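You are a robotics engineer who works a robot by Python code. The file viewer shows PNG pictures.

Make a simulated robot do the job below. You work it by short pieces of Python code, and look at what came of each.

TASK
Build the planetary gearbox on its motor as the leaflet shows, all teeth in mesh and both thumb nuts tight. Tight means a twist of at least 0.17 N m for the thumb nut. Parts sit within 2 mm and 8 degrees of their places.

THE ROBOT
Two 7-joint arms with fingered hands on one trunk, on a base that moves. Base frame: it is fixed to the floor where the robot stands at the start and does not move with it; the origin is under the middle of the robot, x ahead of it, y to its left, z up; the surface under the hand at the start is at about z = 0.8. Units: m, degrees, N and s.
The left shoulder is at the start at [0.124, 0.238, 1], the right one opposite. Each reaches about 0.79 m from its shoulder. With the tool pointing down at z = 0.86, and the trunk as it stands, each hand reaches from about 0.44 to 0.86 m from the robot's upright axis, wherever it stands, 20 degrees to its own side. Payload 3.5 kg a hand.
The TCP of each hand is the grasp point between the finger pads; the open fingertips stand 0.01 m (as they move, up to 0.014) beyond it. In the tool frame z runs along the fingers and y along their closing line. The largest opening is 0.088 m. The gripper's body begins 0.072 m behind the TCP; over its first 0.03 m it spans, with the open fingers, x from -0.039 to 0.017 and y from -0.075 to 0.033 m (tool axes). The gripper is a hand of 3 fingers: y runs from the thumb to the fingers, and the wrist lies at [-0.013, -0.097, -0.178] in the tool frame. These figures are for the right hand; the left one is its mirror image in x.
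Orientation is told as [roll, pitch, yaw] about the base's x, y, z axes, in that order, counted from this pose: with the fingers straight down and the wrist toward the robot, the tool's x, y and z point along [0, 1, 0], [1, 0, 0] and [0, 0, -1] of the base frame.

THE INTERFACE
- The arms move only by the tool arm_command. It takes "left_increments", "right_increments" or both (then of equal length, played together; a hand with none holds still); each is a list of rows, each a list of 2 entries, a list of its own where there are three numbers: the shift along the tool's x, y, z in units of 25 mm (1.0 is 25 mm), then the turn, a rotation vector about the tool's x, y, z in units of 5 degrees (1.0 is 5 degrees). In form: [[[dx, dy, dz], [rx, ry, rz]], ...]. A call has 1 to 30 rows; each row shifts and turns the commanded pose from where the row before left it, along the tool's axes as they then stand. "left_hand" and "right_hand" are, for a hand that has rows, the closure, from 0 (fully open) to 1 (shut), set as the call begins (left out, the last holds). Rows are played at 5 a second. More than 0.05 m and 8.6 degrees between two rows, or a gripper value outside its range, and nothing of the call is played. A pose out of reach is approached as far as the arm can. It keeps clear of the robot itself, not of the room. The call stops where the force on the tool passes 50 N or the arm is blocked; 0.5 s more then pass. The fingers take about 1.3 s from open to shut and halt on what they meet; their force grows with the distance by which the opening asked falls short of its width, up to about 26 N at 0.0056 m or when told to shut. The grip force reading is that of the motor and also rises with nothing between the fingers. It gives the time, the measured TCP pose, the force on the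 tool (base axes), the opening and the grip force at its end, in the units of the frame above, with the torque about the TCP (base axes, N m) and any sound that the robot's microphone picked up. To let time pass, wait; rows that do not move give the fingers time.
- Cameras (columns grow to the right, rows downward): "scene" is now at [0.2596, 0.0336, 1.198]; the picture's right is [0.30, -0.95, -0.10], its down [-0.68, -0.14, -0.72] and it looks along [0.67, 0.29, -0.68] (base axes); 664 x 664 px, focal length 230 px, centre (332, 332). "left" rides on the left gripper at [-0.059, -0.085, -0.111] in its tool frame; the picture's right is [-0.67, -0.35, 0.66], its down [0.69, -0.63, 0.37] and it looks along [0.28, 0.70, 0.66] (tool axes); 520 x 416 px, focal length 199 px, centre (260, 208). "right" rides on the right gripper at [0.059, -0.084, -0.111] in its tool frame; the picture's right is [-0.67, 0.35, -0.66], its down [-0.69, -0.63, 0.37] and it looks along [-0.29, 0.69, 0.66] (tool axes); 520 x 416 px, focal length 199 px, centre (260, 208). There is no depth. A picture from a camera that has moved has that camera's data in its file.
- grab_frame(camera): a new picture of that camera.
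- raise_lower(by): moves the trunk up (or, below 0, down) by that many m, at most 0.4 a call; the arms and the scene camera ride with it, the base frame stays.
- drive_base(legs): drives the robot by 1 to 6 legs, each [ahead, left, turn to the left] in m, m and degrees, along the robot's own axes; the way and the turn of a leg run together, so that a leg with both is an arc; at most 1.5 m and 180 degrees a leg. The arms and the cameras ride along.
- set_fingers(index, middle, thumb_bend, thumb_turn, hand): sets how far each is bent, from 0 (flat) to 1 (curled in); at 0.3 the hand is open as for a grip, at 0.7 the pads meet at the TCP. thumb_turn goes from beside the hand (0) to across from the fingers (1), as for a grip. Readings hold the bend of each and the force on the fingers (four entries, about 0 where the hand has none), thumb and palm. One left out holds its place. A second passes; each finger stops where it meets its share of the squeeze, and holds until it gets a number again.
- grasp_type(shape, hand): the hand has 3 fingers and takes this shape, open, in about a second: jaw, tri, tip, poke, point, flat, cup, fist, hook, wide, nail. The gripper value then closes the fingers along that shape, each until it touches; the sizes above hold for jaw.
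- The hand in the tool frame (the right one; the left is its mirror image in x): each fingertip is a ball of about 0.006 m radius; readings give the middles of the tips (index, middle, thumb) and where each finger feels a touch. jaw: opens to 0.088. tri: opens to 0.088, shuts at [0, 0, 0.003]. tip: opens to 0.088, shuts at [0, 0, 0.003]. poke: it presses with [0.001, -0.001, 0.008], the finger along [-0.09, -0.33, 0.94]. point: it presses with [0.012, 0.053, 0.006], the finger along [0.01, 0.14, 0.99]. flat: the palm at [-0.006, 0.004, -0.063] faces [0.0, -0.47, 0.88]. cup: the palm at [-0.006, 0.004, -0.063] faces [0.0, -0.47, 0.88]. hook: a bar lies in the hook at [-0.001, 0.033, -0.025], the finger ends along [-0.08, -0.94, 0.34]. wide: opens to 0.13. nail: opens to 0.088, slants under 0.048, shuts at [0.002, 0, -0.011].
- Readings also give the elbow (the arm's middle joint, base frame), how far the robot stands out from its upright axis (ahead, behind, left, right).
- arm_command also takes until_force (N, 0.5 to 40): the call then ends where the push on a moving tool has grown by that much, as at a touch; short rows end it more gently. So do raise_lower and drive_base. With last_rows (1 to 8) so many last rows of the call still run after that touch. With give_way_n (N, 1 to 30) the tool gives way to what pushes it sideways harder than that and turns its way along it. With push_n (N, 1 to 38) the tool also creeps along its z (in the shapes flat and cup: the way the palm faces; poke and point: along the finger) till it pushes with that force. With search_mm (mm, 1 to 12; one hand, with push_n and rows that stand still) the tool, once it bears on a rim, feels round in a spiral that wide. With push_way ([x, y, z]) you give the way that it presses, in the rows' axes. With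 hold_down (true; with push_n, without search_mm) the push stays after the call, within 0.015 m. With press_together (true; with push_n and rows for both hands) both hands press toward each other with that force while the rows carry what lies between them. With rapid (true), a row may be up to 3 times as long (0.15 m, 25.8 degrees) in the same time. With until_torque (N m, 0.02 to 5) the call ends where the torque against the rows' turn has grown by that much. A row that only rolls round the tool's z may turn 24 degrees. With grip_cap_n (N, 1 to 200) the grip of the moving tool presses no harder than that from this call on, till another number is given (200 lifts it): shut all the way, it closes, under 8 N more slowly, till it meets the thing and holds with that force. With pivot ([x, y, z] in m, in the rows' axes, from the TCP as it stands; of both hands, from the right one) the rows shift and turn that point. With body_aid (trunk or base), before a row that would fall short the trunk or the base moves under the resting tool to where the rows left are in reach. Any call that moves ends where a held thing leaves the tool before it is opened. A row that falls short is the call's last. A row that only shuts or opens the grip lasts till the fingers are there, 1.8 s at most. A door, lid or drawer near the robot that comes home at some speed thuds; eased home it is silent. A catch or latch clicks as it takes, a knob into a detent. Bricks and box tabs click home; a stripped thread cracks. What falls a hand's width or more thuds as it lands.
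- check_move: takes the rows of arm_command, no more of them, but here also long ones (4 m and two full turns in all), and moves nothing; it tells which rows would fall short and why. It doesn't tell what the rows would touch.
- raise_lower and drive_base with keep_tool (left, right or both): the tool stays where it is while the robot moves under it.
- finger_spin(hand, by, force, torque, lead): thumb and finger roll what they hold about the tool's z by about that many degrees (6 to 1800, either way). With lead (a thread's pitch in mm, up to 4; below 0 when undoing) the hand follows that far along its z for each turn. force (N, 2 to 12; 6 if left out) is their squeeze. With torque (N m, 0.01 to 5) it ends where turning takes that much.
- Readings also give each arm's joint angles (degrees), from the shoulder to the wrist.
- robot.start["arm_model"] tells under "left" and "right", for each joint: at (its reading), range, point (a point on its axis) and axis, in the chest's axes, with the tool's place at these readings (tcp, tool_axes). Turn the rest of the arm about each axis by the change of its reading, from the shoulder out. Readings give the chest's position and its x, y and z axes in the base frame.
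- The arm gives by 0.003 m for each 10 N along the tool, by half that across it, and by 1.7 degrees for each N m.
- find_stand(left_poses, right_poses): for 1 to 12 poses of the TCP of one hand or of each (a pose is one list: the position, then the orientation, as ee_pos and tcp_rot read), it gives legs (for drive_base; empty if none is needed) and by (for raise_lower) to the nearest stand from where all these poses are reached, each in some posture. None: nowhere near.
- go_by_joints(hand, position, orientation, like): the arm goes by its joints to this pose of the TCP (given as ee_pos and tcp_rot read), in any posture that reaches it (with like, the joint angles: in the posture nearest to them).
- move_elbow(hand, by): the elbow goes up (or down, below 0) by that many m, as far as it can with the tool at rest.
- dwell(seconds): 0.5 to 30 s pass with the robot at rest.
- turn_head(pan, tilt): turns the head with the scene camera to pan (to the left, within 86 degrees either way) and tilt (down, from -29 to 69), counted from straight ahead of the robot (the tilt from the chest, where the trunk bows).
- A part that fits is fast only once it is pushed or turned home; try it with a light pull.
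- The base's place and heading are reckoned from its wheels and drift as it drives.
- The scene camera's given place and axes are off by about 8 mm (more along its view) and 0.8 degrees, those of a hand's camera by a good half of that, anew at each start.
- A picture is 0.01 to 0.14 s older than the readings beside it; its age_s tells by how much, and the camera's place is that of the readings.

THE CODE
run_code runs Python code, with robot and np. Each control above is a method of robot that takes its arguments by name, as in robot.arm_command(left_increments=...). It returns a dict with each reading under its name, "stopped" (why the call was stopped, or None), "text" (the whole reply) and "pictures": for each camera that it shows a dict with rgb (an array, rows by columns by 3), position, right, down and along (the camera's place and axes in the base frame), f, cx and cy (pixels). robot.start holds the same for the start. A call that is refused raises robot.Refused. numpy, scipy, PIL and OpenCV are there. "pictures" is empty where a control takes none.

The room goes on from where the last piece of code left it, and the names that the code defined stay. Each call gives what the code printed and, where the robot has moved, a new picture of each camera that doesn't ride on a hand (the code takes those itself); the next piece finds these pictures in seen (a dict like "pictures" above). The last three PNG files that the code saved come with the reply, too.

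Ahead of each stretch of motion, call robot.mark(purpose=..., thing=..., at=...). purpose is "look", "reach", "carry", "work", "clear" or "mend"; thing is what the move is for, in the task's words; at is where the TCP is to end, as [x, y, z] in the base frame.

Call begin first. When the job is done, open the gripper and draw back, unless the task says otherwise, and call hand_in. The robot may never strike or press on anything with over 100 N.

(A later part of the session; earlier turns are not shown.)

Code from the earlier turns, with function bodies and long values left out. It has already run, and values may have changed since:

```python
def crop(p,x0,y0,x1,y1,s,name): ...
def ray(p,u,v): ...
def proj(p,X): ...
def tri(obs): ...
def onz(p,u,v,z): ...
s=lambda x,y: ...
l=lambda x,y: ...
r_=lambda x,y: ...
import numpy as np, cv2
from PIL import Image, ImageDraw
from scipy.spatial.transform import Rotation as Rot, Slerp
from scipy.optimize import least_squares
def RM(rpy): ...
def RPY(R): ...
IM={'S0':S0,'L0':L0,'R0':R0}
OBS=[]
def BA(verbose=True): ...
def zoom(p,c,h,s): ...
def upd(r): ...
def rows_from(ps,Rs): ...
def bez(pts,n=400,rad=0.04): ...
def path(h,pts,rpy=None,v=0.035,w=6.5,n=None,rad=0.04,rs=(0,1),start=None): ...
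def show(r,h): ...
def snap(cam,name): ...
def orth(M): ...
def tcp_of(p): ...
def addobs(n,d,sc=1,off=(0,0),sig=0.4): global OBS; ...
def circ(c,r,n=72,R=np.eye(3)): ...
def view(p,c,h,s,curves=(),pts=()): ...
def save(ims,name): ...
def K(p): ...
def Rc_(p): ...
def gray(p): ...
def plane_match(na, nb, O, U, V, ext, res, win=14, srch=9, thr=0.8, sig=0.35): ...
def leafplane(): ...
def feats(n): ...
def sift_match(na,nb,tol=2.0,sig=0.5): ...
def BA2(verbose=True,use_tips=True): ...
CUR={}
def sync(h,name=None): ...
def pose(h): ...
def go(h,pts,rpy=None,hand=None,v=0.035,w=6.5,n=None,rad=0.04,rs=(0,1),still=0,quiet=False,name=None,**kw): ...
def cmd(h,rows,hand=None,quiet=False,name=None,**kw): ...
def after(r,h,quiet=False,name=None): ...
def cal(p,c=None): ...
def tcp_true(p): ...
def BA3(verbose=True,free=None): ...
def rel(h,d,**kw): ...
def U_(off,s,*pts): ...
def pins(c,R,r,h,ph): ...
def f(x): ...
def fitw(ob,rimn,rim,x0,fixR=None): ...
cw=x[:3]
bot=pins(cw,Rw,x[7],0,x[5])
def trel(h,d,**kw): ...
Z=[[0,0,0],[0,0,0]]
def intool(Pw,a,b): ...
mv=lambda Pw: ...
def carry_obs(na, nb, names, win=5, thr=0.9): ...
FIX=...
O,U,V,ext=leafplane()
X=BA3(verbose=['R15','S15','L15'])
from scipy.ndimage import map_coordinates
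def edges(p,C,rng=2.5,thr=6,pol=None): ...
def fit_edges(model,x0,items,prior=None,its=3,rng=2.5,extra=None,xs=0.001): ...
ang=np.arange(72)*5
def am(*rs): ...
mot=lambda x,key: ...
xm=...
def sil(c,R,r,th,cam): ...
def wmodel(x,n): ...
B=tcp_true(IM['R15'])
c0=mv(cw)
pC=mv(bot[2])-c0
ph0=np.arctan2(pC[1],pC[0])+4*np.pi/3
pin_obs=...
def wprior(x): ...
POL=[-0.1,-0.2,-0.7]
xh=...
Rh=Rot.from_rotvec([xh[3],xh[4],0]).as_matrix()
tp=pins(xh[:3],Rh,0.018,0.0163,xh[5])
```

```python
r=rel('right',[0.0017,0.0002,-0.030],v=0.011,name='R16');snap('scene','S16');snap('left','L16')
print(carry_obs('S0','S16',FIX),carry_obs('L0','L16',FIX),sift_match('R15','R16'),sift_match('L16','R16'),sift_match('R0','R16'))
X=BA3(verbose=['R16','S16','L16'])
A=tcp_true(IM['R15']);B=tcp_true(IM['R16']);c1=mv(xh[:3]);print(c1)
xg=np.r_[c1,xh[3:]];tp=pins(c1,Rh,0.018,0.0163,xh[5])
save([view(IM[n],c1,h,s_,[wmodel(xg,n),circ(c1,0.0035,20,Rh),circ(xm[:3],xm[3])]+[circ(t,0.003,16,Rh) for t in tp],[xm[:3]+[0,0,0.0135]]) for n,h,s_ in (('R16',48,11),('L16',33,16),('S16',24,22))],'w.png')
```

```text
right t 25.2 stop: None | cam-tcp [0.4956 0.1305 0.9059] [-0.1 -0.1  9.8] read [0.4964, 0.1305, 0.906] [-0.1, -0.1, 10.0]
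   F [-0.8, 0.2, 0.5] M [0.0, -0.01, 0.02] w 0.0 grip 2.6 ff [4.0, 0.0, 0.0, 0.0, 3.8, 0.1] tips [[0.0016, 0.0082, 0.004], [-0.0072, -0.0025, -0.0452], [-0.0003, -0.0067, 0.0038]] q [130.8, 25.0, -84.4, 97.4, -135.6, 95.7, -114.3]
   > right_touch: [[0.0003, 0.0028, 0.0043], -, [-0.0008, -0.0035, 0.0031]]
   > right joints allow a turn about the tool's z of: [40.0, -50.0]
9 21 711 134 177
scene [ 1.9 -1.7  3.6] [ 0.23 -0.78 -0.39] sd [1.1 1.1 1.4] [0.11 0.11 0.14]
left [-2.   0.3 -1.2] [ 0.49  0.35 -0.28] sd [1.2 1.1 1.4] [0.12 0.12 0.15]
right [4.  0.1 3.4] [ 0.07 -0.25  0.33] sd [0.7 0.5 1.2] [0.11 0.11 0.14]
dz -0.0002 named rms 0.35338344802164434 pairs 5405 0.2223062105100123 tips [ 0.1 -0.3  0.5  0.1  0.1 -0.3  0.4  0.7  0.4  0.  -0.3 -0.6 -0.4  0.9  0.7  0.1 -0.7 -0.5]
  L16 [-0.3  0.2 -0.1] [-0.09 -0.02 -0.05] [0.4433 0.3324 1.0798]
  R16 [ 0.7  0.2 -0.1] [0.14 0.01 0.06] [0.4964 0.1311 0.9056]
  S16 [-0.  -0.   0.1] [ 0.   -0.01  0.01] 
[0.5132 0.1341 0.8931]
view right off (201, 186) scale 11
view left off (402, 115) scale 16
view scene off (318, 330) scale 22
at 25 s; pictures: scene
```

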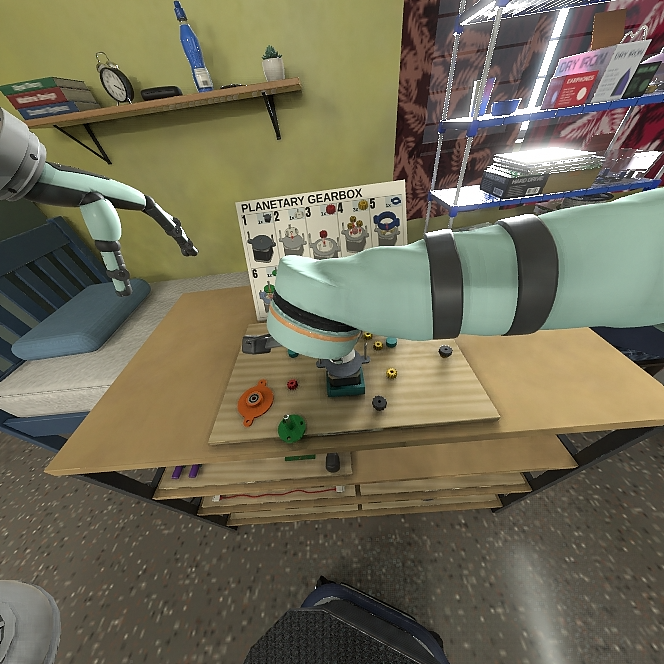

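View /workdir/runs/start0/w.png

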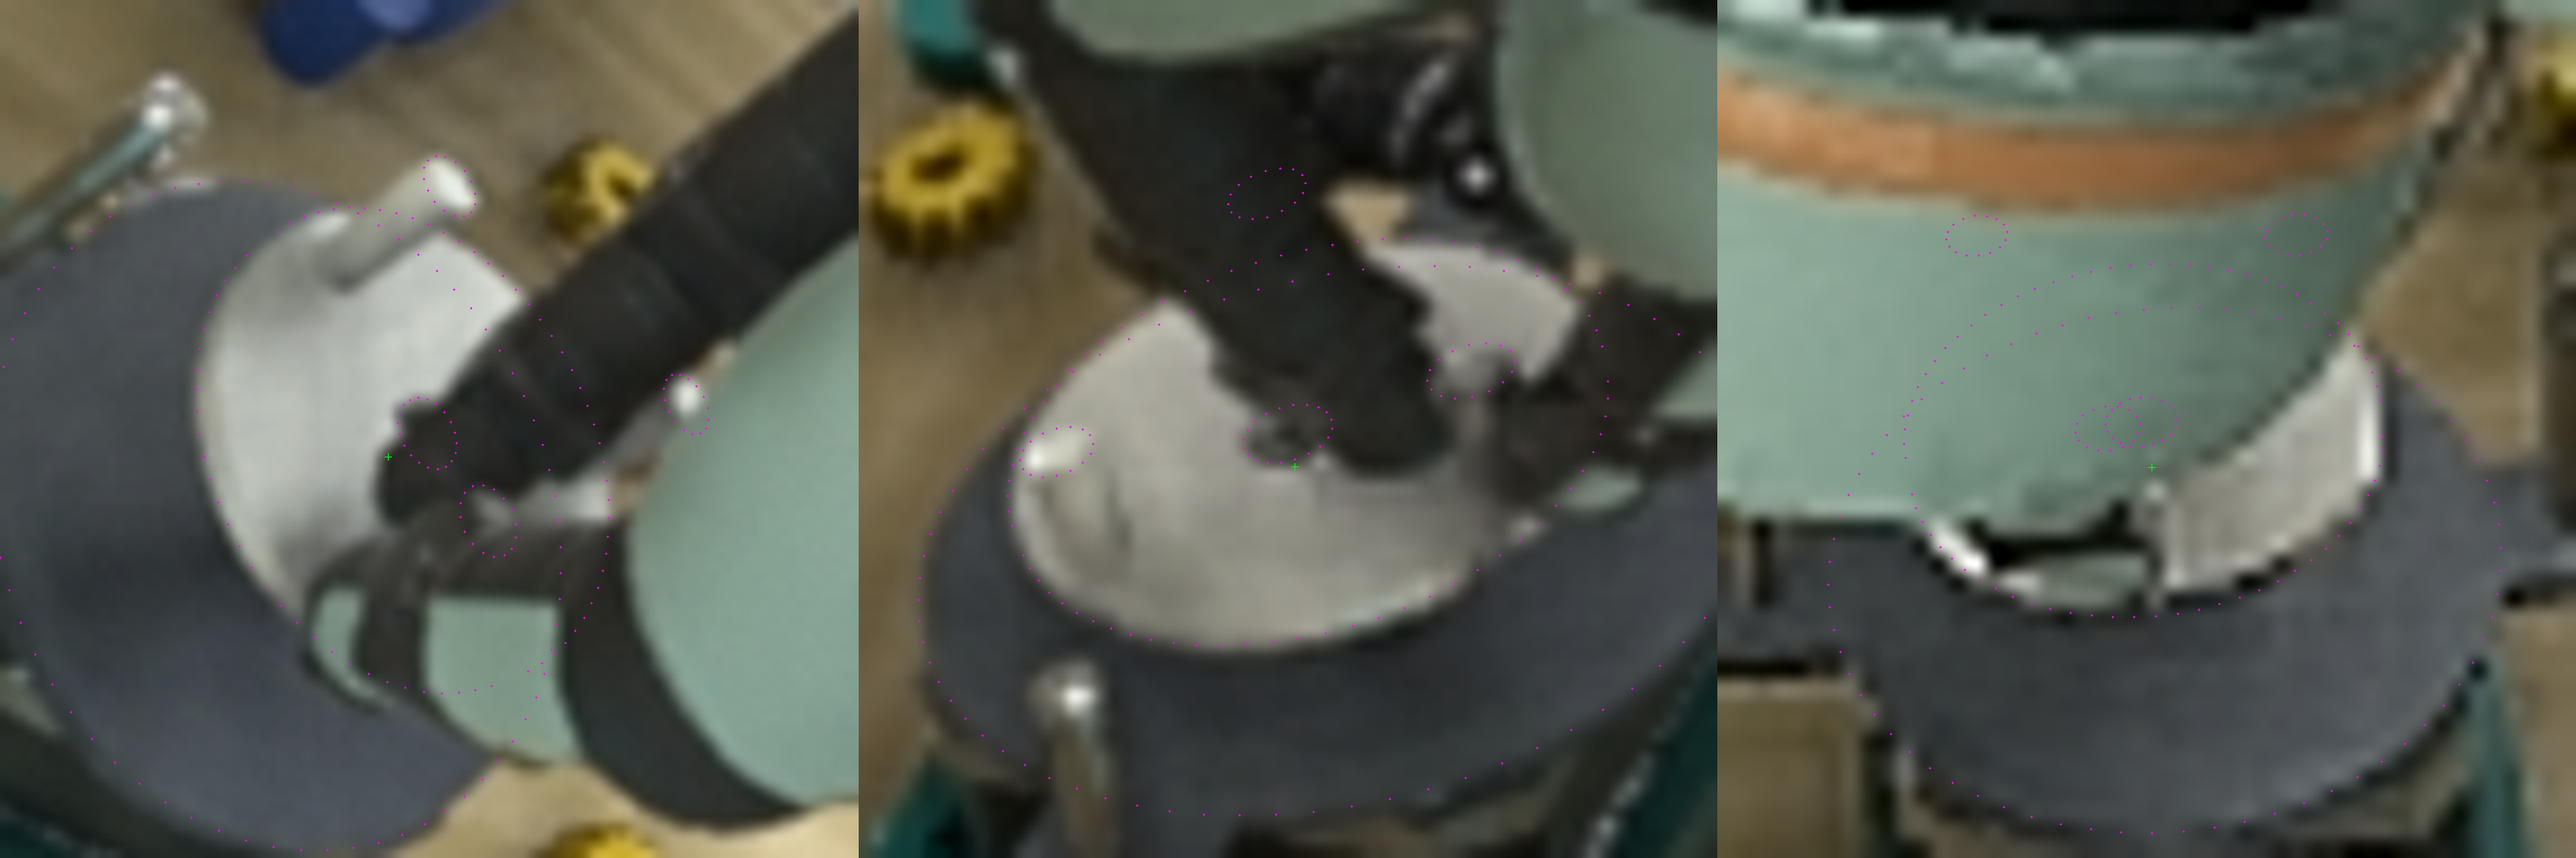

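```python
def save(ims,name):
    im=Image.fromarray(np.hstack(ims))
    if im.width>1700: im=im.resize((1700,int(im.height*1700/im.width)),Image.LANCZOS)
    im.save(name)
def view(p,c,h,s,curves=(),pts=(),pr=True):
    q=cal(p); uv=proj(q,c) if len(c)==3 else c
    x0=int(round(uv[0]-h));y0=int(round(uv[1]-h))
    im=np.array(Image.fromarray(p['rgb']).crop((x0,y0,x0+2*h,y0+2*h)).resize((2*h*s,2*h*s),Image.BICUBIC))
    for cv in curves:
        for u in (proj(q,cv)-[x0,y0])*s: cv2.circle(im,(int(round(u[0])),int(round(u[1]))),1,(255,0,255),-1)
    for pt in pts:
        u=(proj(q,pt)-[x0,y0])*s; cv2.drawMarker(im,(int(round(u[0])),int(round(u[1]))),(0,255,0),cv2.MARKER_CROSS,9,1)
    if pr: print('view',p['cam'],'off',(x0,y0),'scale',s)
    return im
r=rel('right',[0.0,-0.0004,-0.0115],v=0.003,until_force=2,name='R17');snap('left','L17')
B=CUR['right'];c1=mv(xh[:3]);print(c1)
xg=np.r_[c1,xh[3:]];tp=pins(c1,Rh,0.018,0.0163,xh[5])
save([view(IM[n],c1,h,s_,[wmodel(xg,n),circ(c1,0.0035,20,Rh),circ(xm[:3],xm[3])]+[circ(t,0.003,16,Rh) for t in tp],[xm[:3]+[0,0,0.0135]]) for n,h,s_ in (('R17',50,8),('L17',25,16))],'w.png')
```

```text
right t 26.7 stop: None | cam-tcp [0.4962 0.1312 0.8953] [-0.  -0.2  9.9] read [0.4977, 0.1301, 0.8943] [-0.1, -0.1, 10.0]
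   F [-0.2, -0.3, -1.1] M [-0.01, 0.02, 0.0] w 0.0 grip 3.4 ff [4.0, 0.0, 0.1, 0.0, 3.8, 0.0] tips [[0.0016, 0.0082, 0.004], [-0.0072, -0.0025, -0.0452], [-0.0003, -0.0067, 0.0038]] q [129.8, 24.7, -85.1, 98.0, -136.6, 95.1, -112.9]
   > right_touch: [[-0.0001, 0.0025, 0.005], -, [-0.0016, -0.0036, 0.003]]
   > right joints allow a turn about the tool's z of: [40.0, -50.0]
[0.513  0.1342 0.8828]
view right off (199, 184) scale 8
view left off (411, 128) scale 16
at 27 s; pictures: scene, w.png
```

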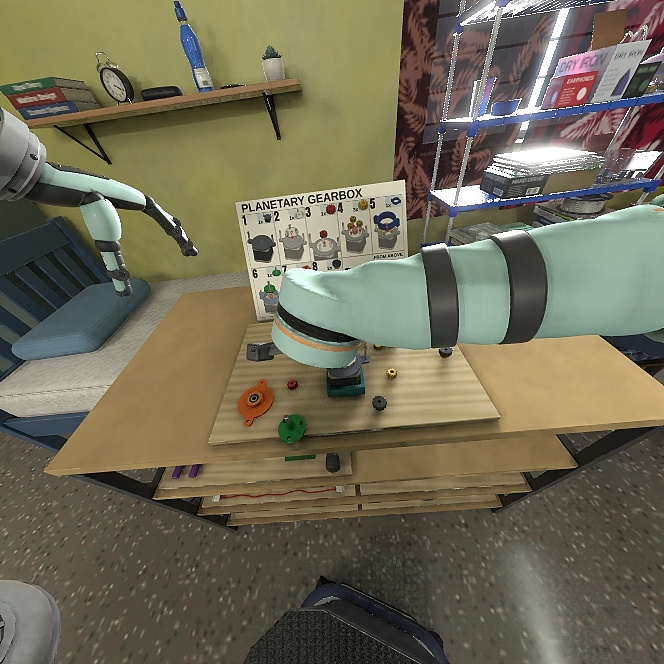

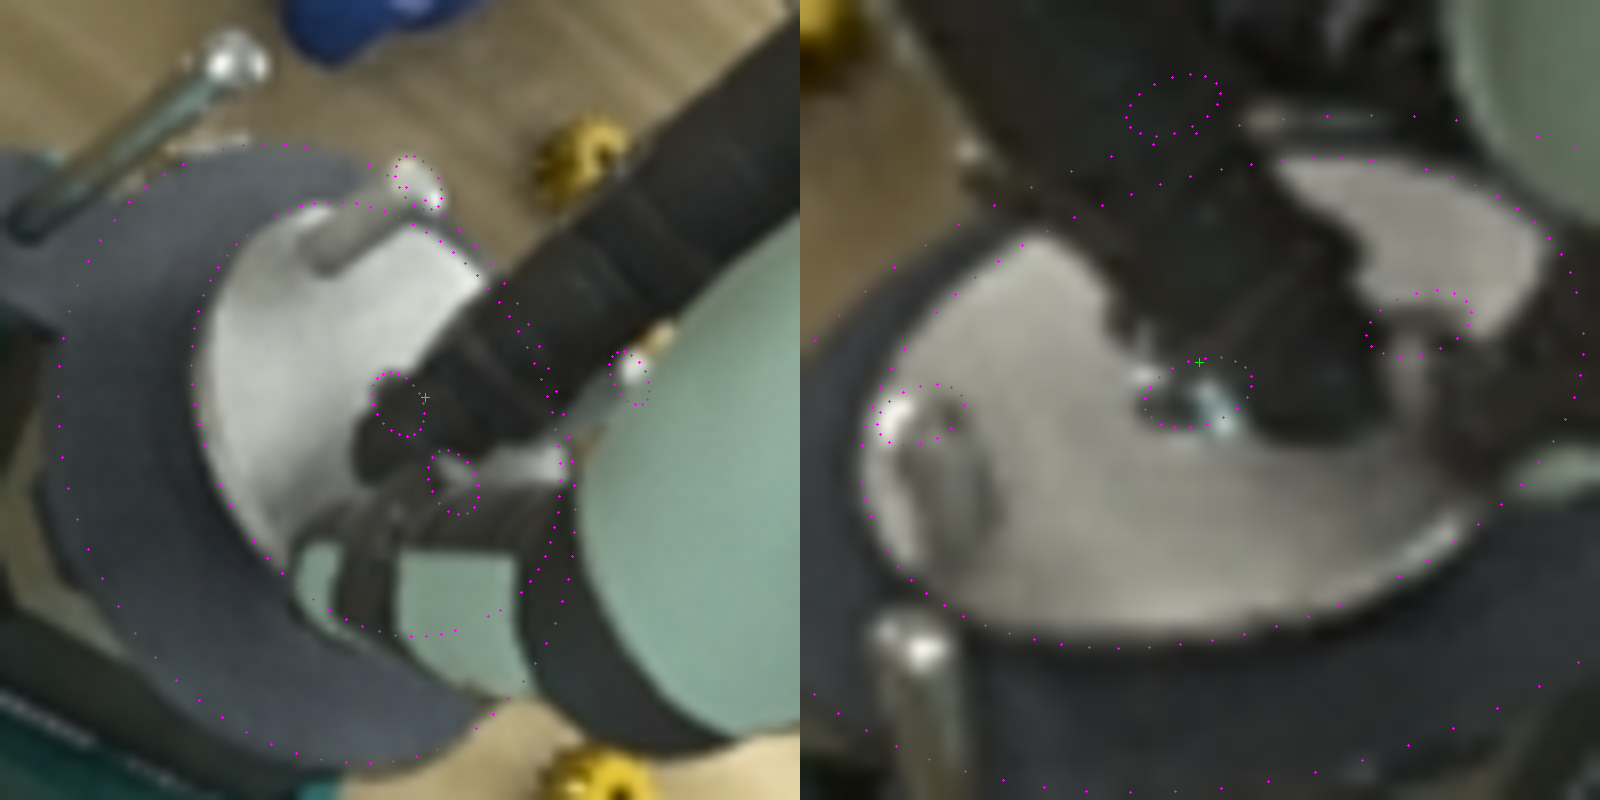

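```python
robot.mark(purpose='clear',thing='white planet carrier',at=[0.505,0.115,0.935])
p0=CUR['right'][0]
rows=[Z,Z]+path('right',[p0+[0,0,0.02],p0+[0.003,-0.003,0.036]],v=0.012)
r=cmd('right',rows,hand=0.85,name='R18');snap('left','L18');snap('scene','S18')
print(carry_obs('S0','S18',FIX),carry_obs('L0','L18',FIX),sift_match('R16','R18'),sift_match('L18','R18'),sift_match('R0','R18'))
X=BA3(verbose=['R18'])
c1=xm[:3]+[0,0,0.003]
save([view(IM[n],c1,h,s_,[circ(c1,0.023)],[]) for n,h,s_ in (('R18',40,10),('L18',33,12))],'w.png')
save([view(IM[n],c,h,s_) for n,c,h,s_ in (('R18',X['shaft'],12,33),('R18',X['sun'],22,18))],'w2.png')
```

```text
right t 29.3 stop: None | cam-tcp [0.4999 0.1285 0.9293] [-0.1 -0.1  9.9] read [0.4992, 0.1284, 0.9296] [-0.1, -0.1, 10.0]
   F [0.4, -1.0, -0.1] M [0.0, 0.01, 0.0] w 0.0155 grip 0.0 ff [0.0, 0.0, 0.0, 0.0, 0.0, 0.1] tips [[0.0004, 0.0128, 0.0031], [-0.0067, -0.0027, -0.0401], [0.0, -0.013, 0.0017]] q [132.4, 26.4, -82.6, 96.3, -133.9, 97.2, -117.6]
   > right joints allow a turn about the tool's z of: [40.0, -50.0]
11 18 775 172 185
scene [ 1.8 -2.2  3.3] [ 0.19 -0.78 -0.39] sd [1.  1.1 1.3] [0.11 0.11 0.14]
left [-2.6  0.2 -1. ] [ 0.49  0.42 -0.25] sd [1.1 1.1 1.4] [0.11 0.12 0.14]
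right [4.  0.1 3.4] [ 0.09 -0.25  0.37] sd [0.6 0.5 1.2] [0.1  0.1  0.14]
dz -0.0002 named rms 0.354864763713184 pairs 6537 0.21447719277017008 tips [ 0.1 -0.3  0.5  0.1  0.2 -0.2  0.4  0.8  0.4  0.  -0.3 -0.6 -0.4  0.8  0.7  0.1 -0.7 -0.5]
  R18 [-0.5 -0.5 -0. ] [ 0.15  0.01 -0.02] [0.4993 0.1282 0.9291]
view right off (180, 207) scale 10
view left off (403, 122) scale 12
Traceback (most recent call last):
  File "code33", line 9, in <module>
    save([view(IM[n],c1,h,s_,[circ(c1,0.023)],[]) for n,h,s_ in (('R18',40,10),('L18',33,12))],'w.png')
    ~~~~^^^^^^^^^^^^^^^^^^^^^^^^^^^^^^^^^^^^^^^^^^^^^^^^^^^^^^^^^^^^^^^^^^^^^^^^^^^^^^^^^^^^^^^^^^^^^^^
  File "code32", line 3, in save
    im=Image.fromarray(np.hstack(ims))
                       ~~~~~~~~~^^^^^
ValueError: all the input array dimensions except for the concatenation axis must match exactly, but along dimension 0, the array at index 0 has size 800 and the array at index 1 has size 792
at 29 s; pictures: scene
```

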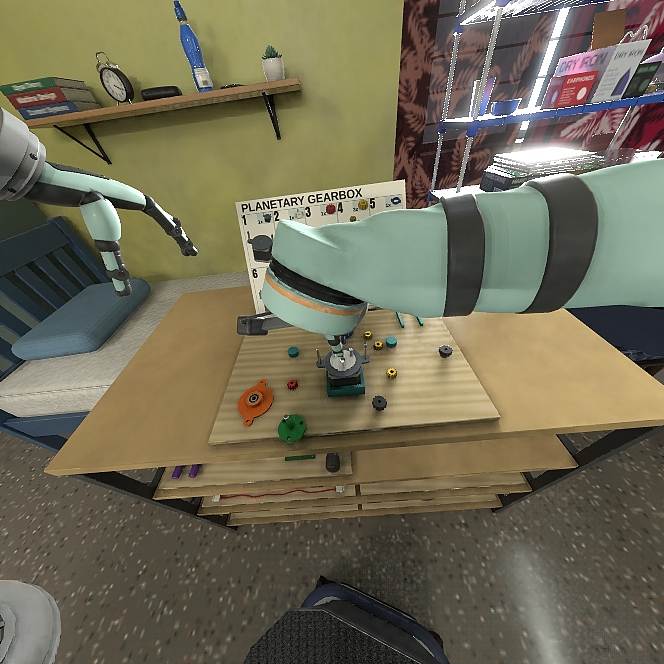

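```python
def save(ims,name):
    H=max(i.shape[0] for i in ims)
    im=Image.fromarray(np.hstack([np.pad(i,((0,H-i.shape[0]),(0,0),(0,0))) for i in ims]))
    if im.width>1700: im=im.resize((1700,int(im.height*1700/im.width)),Image.LANCZOS)
    im.save(name)
save([view(IM[n],c1,h,s_,[circ(c1,0.023)],[]) for n,h,s_ in (('R18',40,10),('L18',33,12))],'w.png')
save([view(IM[n],c,h,s_) for n,c,h,s_ in (('R18',X['shaft'],12,25),('R18',X['sun'],20,15),('R16',X['sun'],22,13))],'w2.png')
```

```text
view right off (180, 207) scale 10
view left off (403, 122) scale 12
view right off (213, 232) scale 25
view right off (76, 189) scale 15
view right off (83, 177) scale 13
at 29 s; pictures: w.png, w2.png
```

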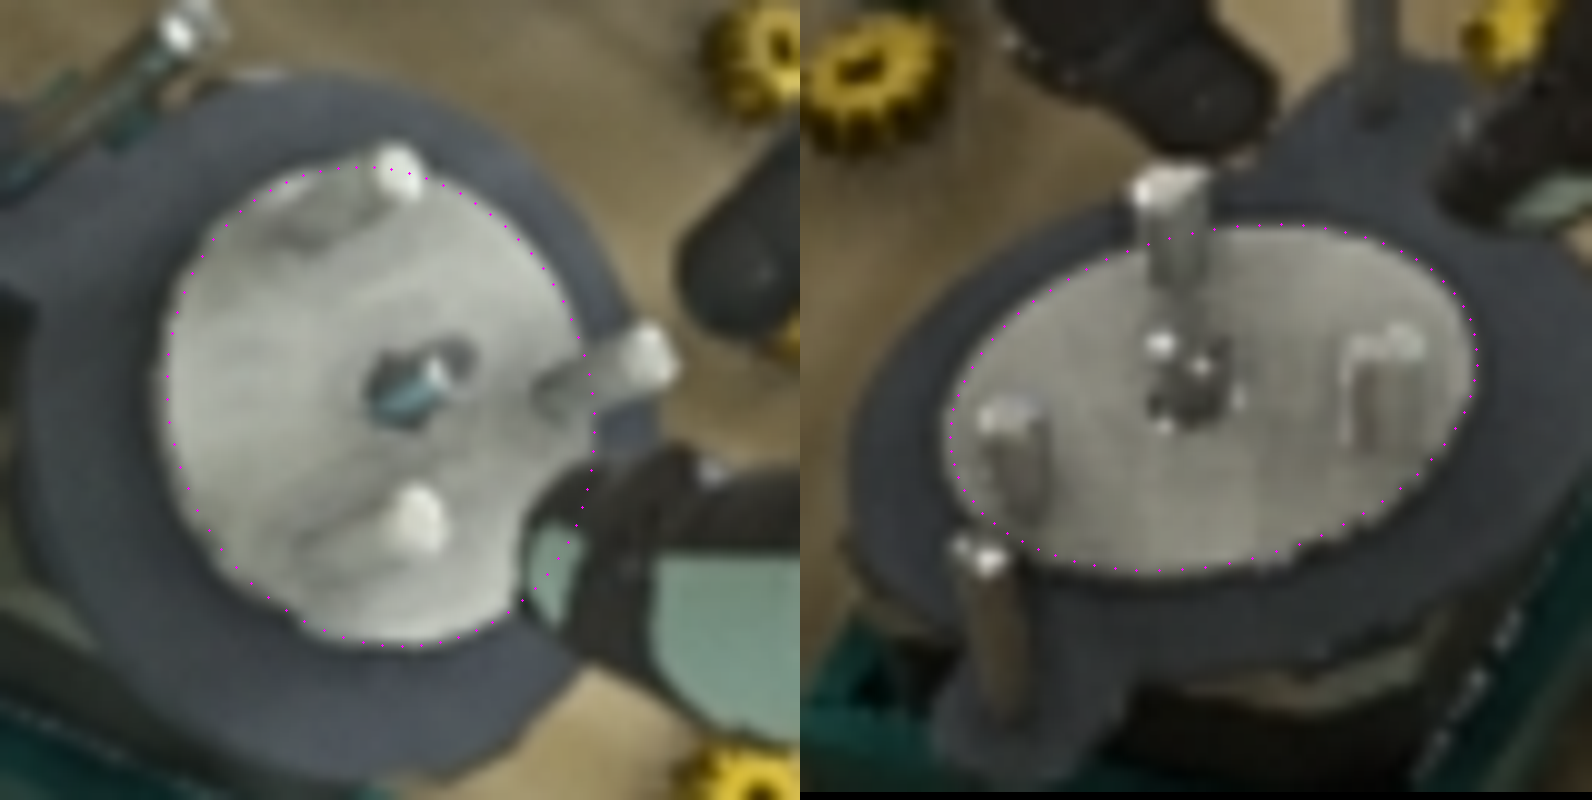

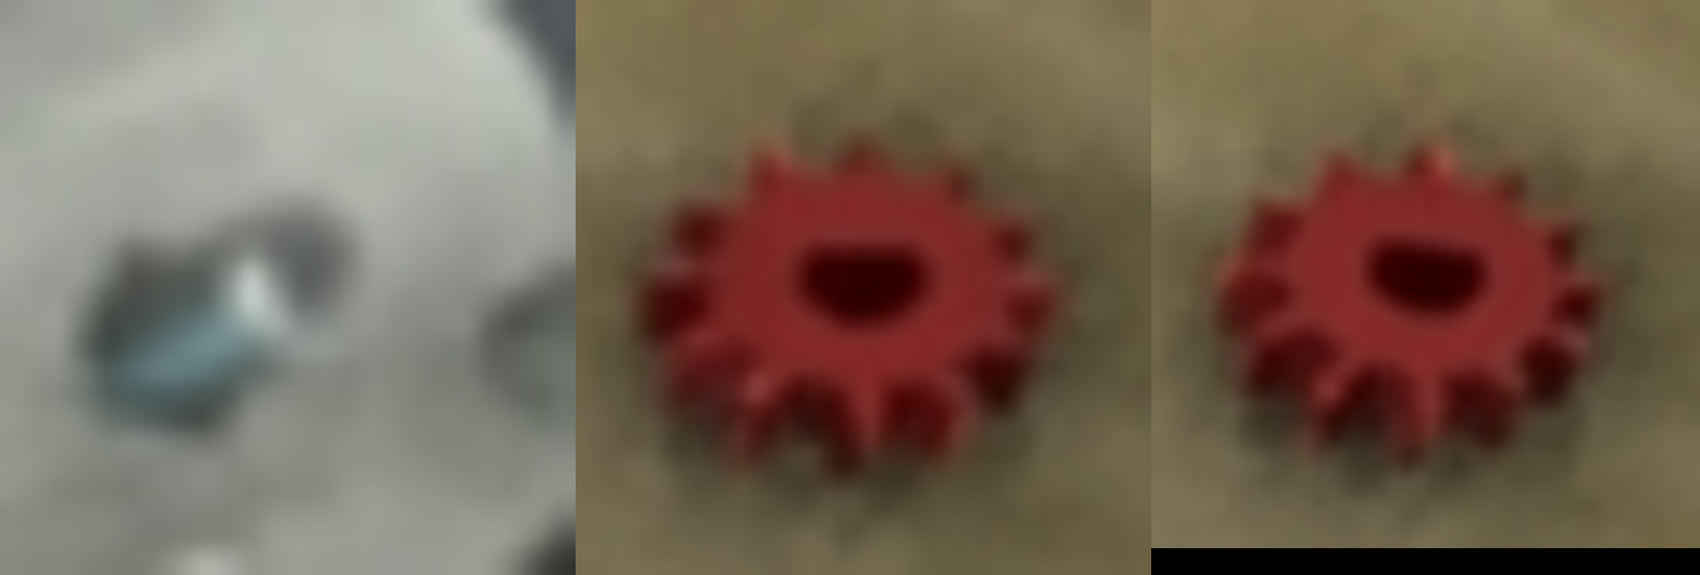

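```python
def rect(n,c,half,px=400,ret=False):
    # top view: up = +x, left = +y
    p=IM[n] if isinstance(n,str) else n
    a=(np.arange(px)+0.5)/px*2*half-half
    G=np.stack([c[0]-a[:,None]+0*a[None],c[1]-a[None]+0*a[:,None],np.full((px,px),c[2])],-1)
    uv=proj(cal(p),G).astype(np.float32)
    return cv2.remap(p['rgb'],uv[...,0]-.5,uv[...,1]-.5,cv2.INTER_CUBIC)
def stretch(im,lo=1,hi=99.5):
    a,b=np.percentile(im,[lo,hi]);return np.clip((im.astype(float)-a)/(b-a)*255,0,255).astype(np.uint8)
def cross(im):
    im=im.copy();h=im.shape[0]//2;cv2.drawMarker(im,(h,h),(0,255,0),cv2.MARKER_CROSS,9,1);return im
save([cross(stretch(rect(n,X['sun'],0.014))) for n in ('R15','R16','R18','L0')],'w.png')
sh=np.r_[xm[:2],0.8865]
save([cross(stretch(rect(n,sh,0.010,280))) for n in ('R18','L18','S18','L0','R0','S0')],'w2.png')
save([stretch(view(IM[n],sh-[0,0,0.004],10,14)) for n in ('R15','L6','S6','L0','R0','S0')],'w3.png')
```

```text
view right off (214, 235) scale 14
view left off (426, 142) scale 14
view scene off (333, 349) scale 14
view left off (426, 142) scale 14
view right off (73, 149) scale 14
view scene off (332, 348) scale 14
at 29 s; pictures: w.png, w2.png, w3.png
```

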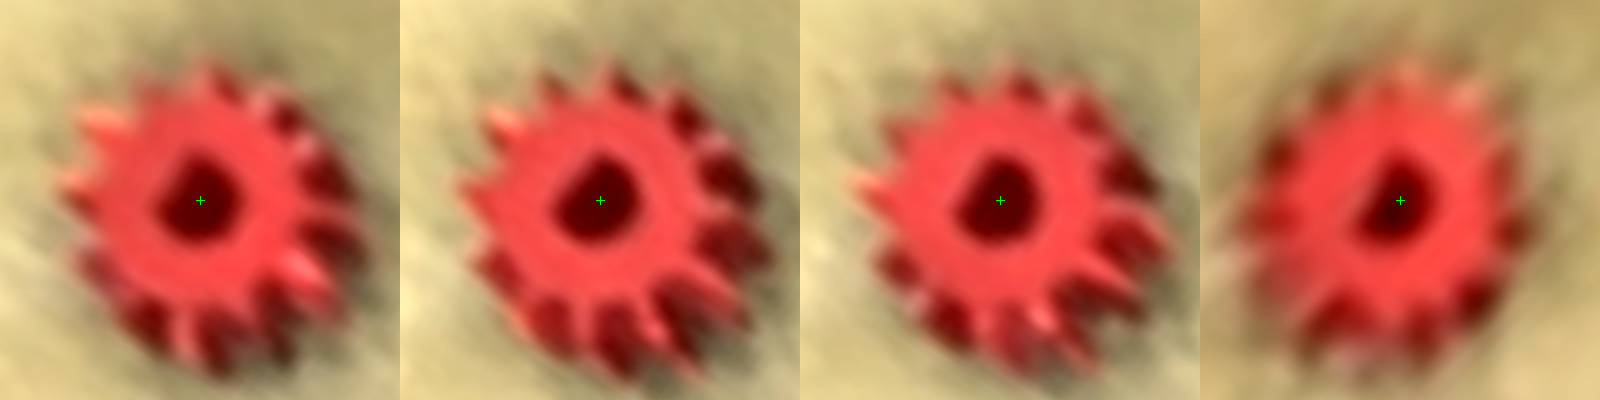

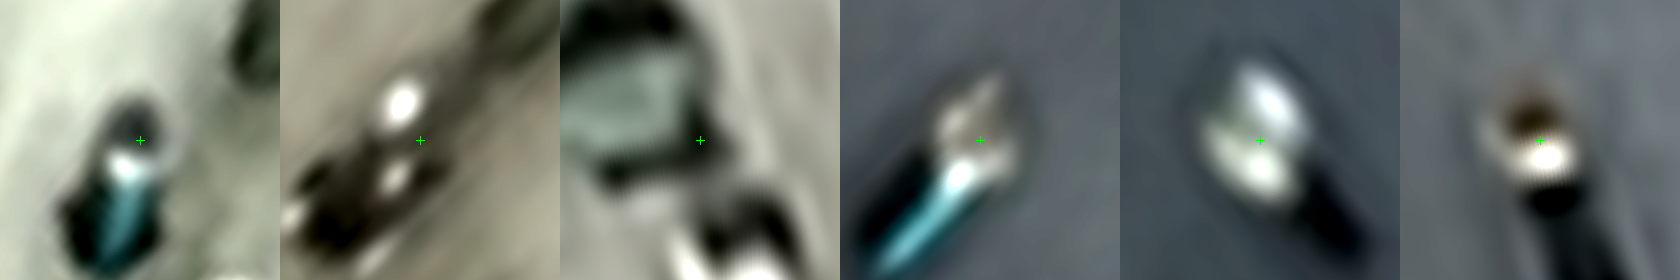

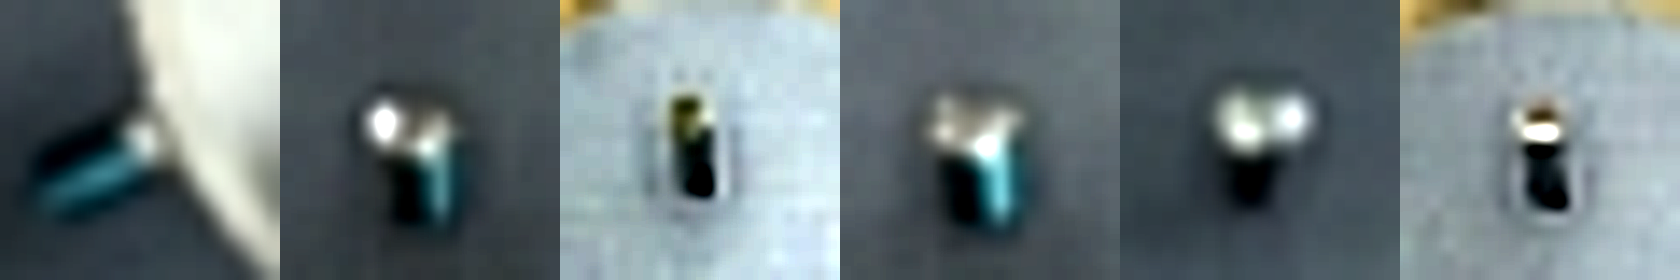

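```python
sync('left')
def chk(h,pts,rpy,**kw):
    rows=path(h,pts,rpy,n=kw.pop('n',28),**kw)
    t=robot.check_move(**{h+'_increments':rows})['text'].split('\n')[0]
    return t[:230]
for yaw in (-120,-100,-80,-50,-20,10,40,55,70,90):
    print('L sun',yaw,chk('left',[[0.474,0.23,0.9],[0.474,0.23,0.825]],[0,0,yaw],rs=(0,.75)))
for yaw in (-138,-108,-78,-48,-18,12,42,72):
    print('L motor',yaw,chk('left',[[0.474,0.23,0.95],[0.513,0.134,0.95],[0.513,0.134,0.89]],[0,0,yaw],rs=(0,.75)))
for yaw in (-78,-48,-18,42,72,102):
    print('R motor',yaw,chk('right',[[0.513,0.134,0.92]],[0,0,yaw]))
for yaw in (-48,-18,42,72):
    print('R yC',yaw,chk('right',[[0.547,0.049,0.92],[0.547,0.049,0.825]],[0,0,yaw],rs=(0,.75)))
```

```text
L sun -120 every row is in reach
L sun -100 every row is in reach
L sun -80 every row is in reach
L sun -50 every row is in reach
L sun -20 every row is in reach
L sun 10 left hand would fall short: row 21, 22, 23, 24, 25, 26, 27, 28 (row 21: the arm would meet the other arm; short by 0.009 m and 0.0 degrees; another posture of the arm reaches the last pose; with body_aid the robot looks for a plac
L sun 40 left hand would fall short: row 17, 18, 20, 21, 22, 23, 24, 25, 26, 27, 28 (row 17: the arm would meet the other arm; short by 0.014 m and 3.0 degrees; the last pose is in reach with the trunk moved by 0.05 m; with body_aid the ro
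L sun 55 left hand would fall short: row 15, 16, 17, 18, 19, 23, 24, 25, 26, 27, 28 (row 15: the arm would meet the other arm; short by 0.013 m and 3.0 degrees; the last pose is in reach with the trunk moved by 0.05 m; with body_aid the ro
L sun 70 left hand would fall short: row 16, 17, 18, 19, 20, 21, 22, 23, 24, 25, 26, 27, 28 (row 16: the arm would meet the other arm; short by 0.005 m and 2.0 degrees; the last pose is in reach with the trunk moved by 0.1 m; with body_aid
L sun 90 left hand would fall short: row 15, 16, 17, 18, 19, 20, 21, 22, 23, 24, 25, 26, 27, 28 (row 15: the arm would meet the other arm; short by 0.004 m and 1.0 degrees; the last pose is in reach with the trunk moved by -0.1 m; with bod
L motor -138 left hand would fall short: row 16, 17, 18, 19, 20, 21, 22, 23, 24, 25, 26, 27, 28 (row 16: joint 5 at its end (1 is at the shoulder); short by 0.003 m and 2.0 degrees; another posture of the arm reaches the last pose; with body_a
L motor -108 every row is in reach
L motor -78 every row is in reach
L motor -48 every row is in reach
L motor -18 left hand would fall short: row 20, 21, 22, 25, 26, 27, 28 (row 20: the arm would meet the other arm; short by 0.009 m and 0.0 degrees; the last pose is in reach with the trunk moved by 0.05 m; with body_aid the robot looks for a 
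L motor 12 left hand would fall short: row 15, 16, 17, 18, 19, 20, 21, 28 (row 15: the arm would meet the other arm; short by 0.01 m and 1.0 degrees; the last pose is in reach with the trunk moved by 0.1 m; with body_aid the robot looks for 
L motor 42 left hand would fall short: row 13, 14, 15, 16, 17, 18, 19, 20, 21, 22, 23, 24, 25, 26, 27, 28 (row 13: the arm would meet the other arm; short by 0.01 m and 2.0 degrees; the last pose is in reach with the trunk moved by 0.1 m; wi
L motor 72 left hand would fall short: row 13, 14, 15, 16, 17, 18, 19, 20, 21, 22, 23, 24, 25, 26, 27, 28 (row 13: the arm would meet the other arm; short by 0.015 m and 5.0 degrees; the last pose is in reach with the trunk moved by 0.2 m; w
R motor -78 right hand would fall short: row 16, 17, 18, 19, 20, 21, 22, 23 (row 16: the arm would meet the robot's body; short by 0.001 m and 4.0 degrees; no clear posture reaches the last pose from here; it does with the base 0.071 m ahead 
R motor -48 every row is in reach
R motor -18 every row is in reach
R motor 42 every row is in reach
R motor 72 every row is in reach
R motor 102 right hand would fall short: row 18, 19, 20, 21, 22, 23 (row 18: joint 7 at its end (1 is at the shoulder); short by 0.001 m and 4.0 degrees; another posture of the arm reaches the last pose; with body_aid the robot looks for a pl
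R yC -48 every row is in reach
R yC -18 every row is in reach
R yC 42 every row is in reach
R yC 72 right hand would fall short: row 17, 18, 19, 20 (row 17: joint 7 at its end (1 is at the shoulder); short by 0.006 m and 3.0 degrees; another posture of the arm reaches the last pose; with body_aid the robot looks for a place from
at 29 s; pictures: scene
```

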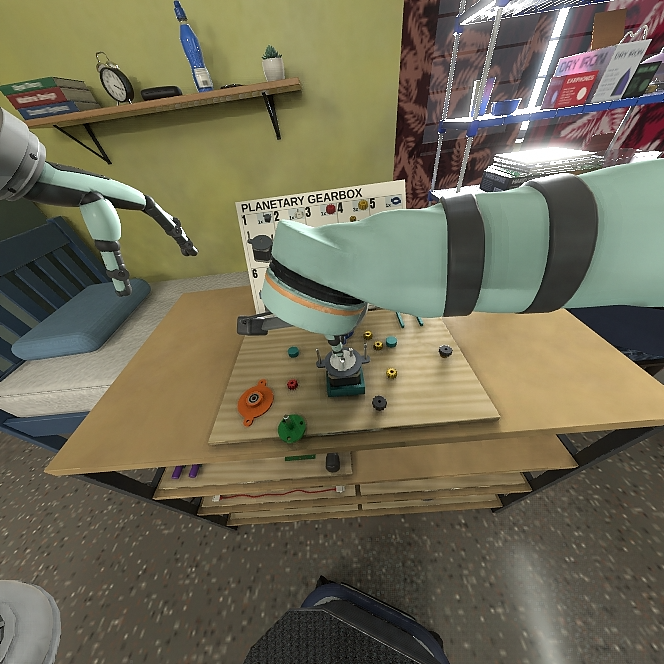

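```python
def chk2(rp,rr,lp,lr,n=28):
    a=path('right',rp,rr,n=12)+[Z]*(n-12);b=path('left',lp,lr,n=n,rs=(0,.7))
    return robot.check_move(right_increments=a,left_increments=b)['text'].split('\nleft fingertips')[0].split('\nright fingertips')[0][:260]
for ry in (0,15,30):
  for yaw in (-108,-78,-48,-18,12):
    print(ry,yaw,chk2([[0.52,0.06,0.93],[0.547,0.049,0.88],[0.547,0.049,0.826]],[0,0,ry],[[0.474,0.3,0.98],[0.513,0.134,0.95],[0.513,0.134,0.89]],[0,0,yaw]))
save([cross(stretch(rect(n,X[k],0.014))) for n,k in (('R15','yC'),('L0','yC'),('R11','yA'),('R11','yB'))],'w.png')
```

```text
0 -108 every row is in reach
0 -78 every row is in reach
0 -48 every row is in reach
0 -18 every row is in reach
0 12 left hand would fall short: row 23, 24, 25, 26, 27, 28 (row 23: joint 2 at its end (1 is at the shoulder); short by 0.01 m and 0.0 degrees; the last pose is in reach with the trunk moved by 0.1 m; with body_aid the robot looks for a place from which the rows a
15 -108 every row is in reach
15 -78 every row is in reach
15 -48 every row is in reach
15 -18 every row is in reach
15 12 left hand would fall short: row 23, 24, 27 (row 23: joint 2 at its end (1 is at the shoulder); short by 0.01 m and 0.0 degrees; the last pose is in reach with the trunk moved by 0.1 m; with body_aid the robot looks for a place from which the rows are in reach)
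30 -108 every row is in reach
30 -78 every row is in reach
30 -48 every row is in reach
30 -18 every row is in reach
30 12 left hand would fall short: row 23, 24, 27 (row 23: joint 2 at its end (1 is at the shoulder); short by 0.01 m and 0.0 degrees; the last pose is in reach with the trunk moved by 0.1 m; with body_aid the robot looks for a place from which the rows are in reach)
at 29 s; pictures: scene, w.png
```

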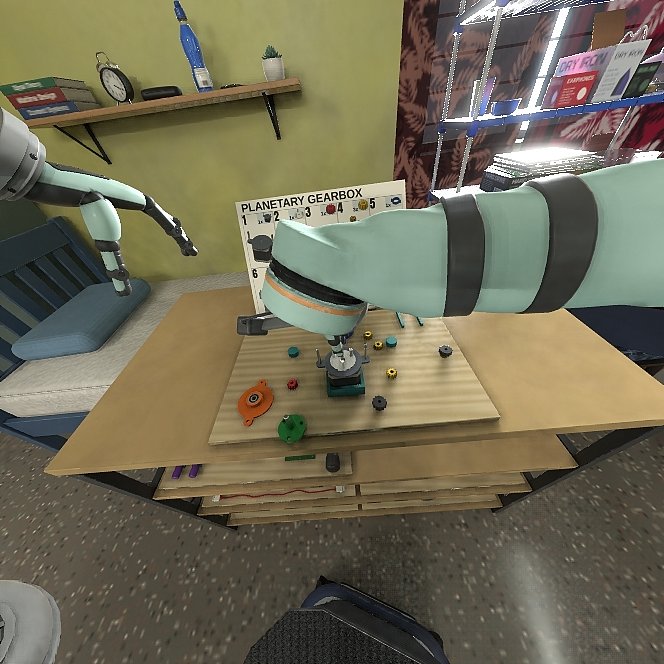

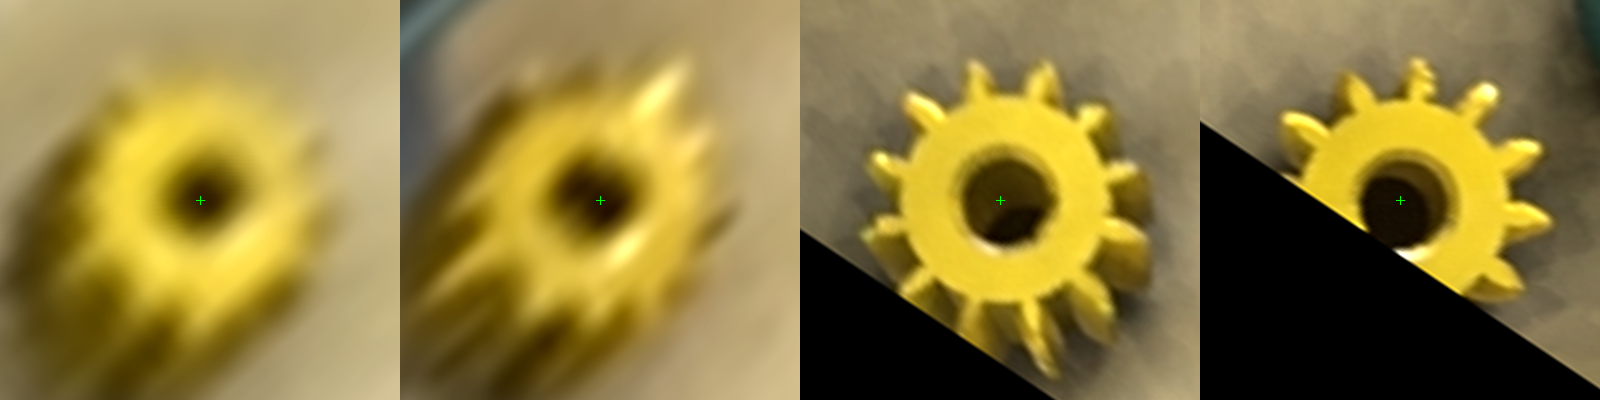

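```python
robot.mark(purpose='reach',thing='yellow planet gear',at=[0.547,0.0487,0.825])
r=go('right',[[0.535,0.052,0.94],[0.547,0.0487,0.90],[0.547,0.0487,0.85]],[0,0,5],hand=0.62,v=0.02,rad=0.03,name='R19');snap('scene','S19');snap('left','L19')
print(carry_obs('S0','S19',FIX),carry_obs('L0','L19',FIX),sift_match('R16','R19'),sift_match('R18','R19'),sift_match('R0','R19'),sift_match('R11','R19'))
X=BA3(verbose=['R19'])
crop(IM['R19'],0,0,520,416,3,'r.png')
save([view(IM['R19'],sh,22,18),cross(stretch(rect('R19',sh,0.007,800)))],'w.png')
```

```text
right t 32.0 stop: None | cam-tcp [0.5474 0.0468 0.8505] [ 0.1 -0.1  5. ] read [0.5462, 0.0483, 0.8508] [0.2, -0.1, 5.3]
   F [0.3, 0.0, 0.0] M [-0.02, -0.04, 0.01] w 0.0335 grip 0.0 ff [0.0, 0.0, 0.0, 0.1, 0.1, 0.0] tips [[-0.0001, 0.0219, 0.0027], [-0.0067, -0.0027, -0.0401], [-0.0003, -0.0231, 0.0019]] q [120.1, 36.0, -88.1, 103.9, -143.3, 91.5, -112.1]
   > right joints allow a turn about the tool's z of: [90.0, -50.0]
12 21 103 86 29 63
scene [ 2.2 -2.3  3.5] [ 0.17 -0.79 -0.44] sd [1.  1.1 1.3] [0.11 0.1  0.13]
left [-2.2  0.2 -0.6] [ 0.49  0.44 -0.3 ] sd [1.1 1.1 1.3] [0.11 0.12 0.14]
right [3.9 0.3 3.7] [ 0.13 -0.25  0.32] sd [0.6 0.4 1.2] [0.1  0.1  0.13]
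dz -0.0001 named rms 0.35247492845272665 pairs 6818 0.21278079878288342 tips [ 0.2 -0.3  0.5  0.1  0.1 -0.2  0.4  0.8  0.4  0.  -0.3 -0.6 -0.3  0.9  0.7  0.1 -0.7 -0.5]
  R19 [-1.   1.2  0. ] [ 0.03 -0.05  0.17] [0.5467 0.0483 0.8505]
view right off (107, 112) scale 18
at 32 s; pictures: scene, r.png, w.png
```

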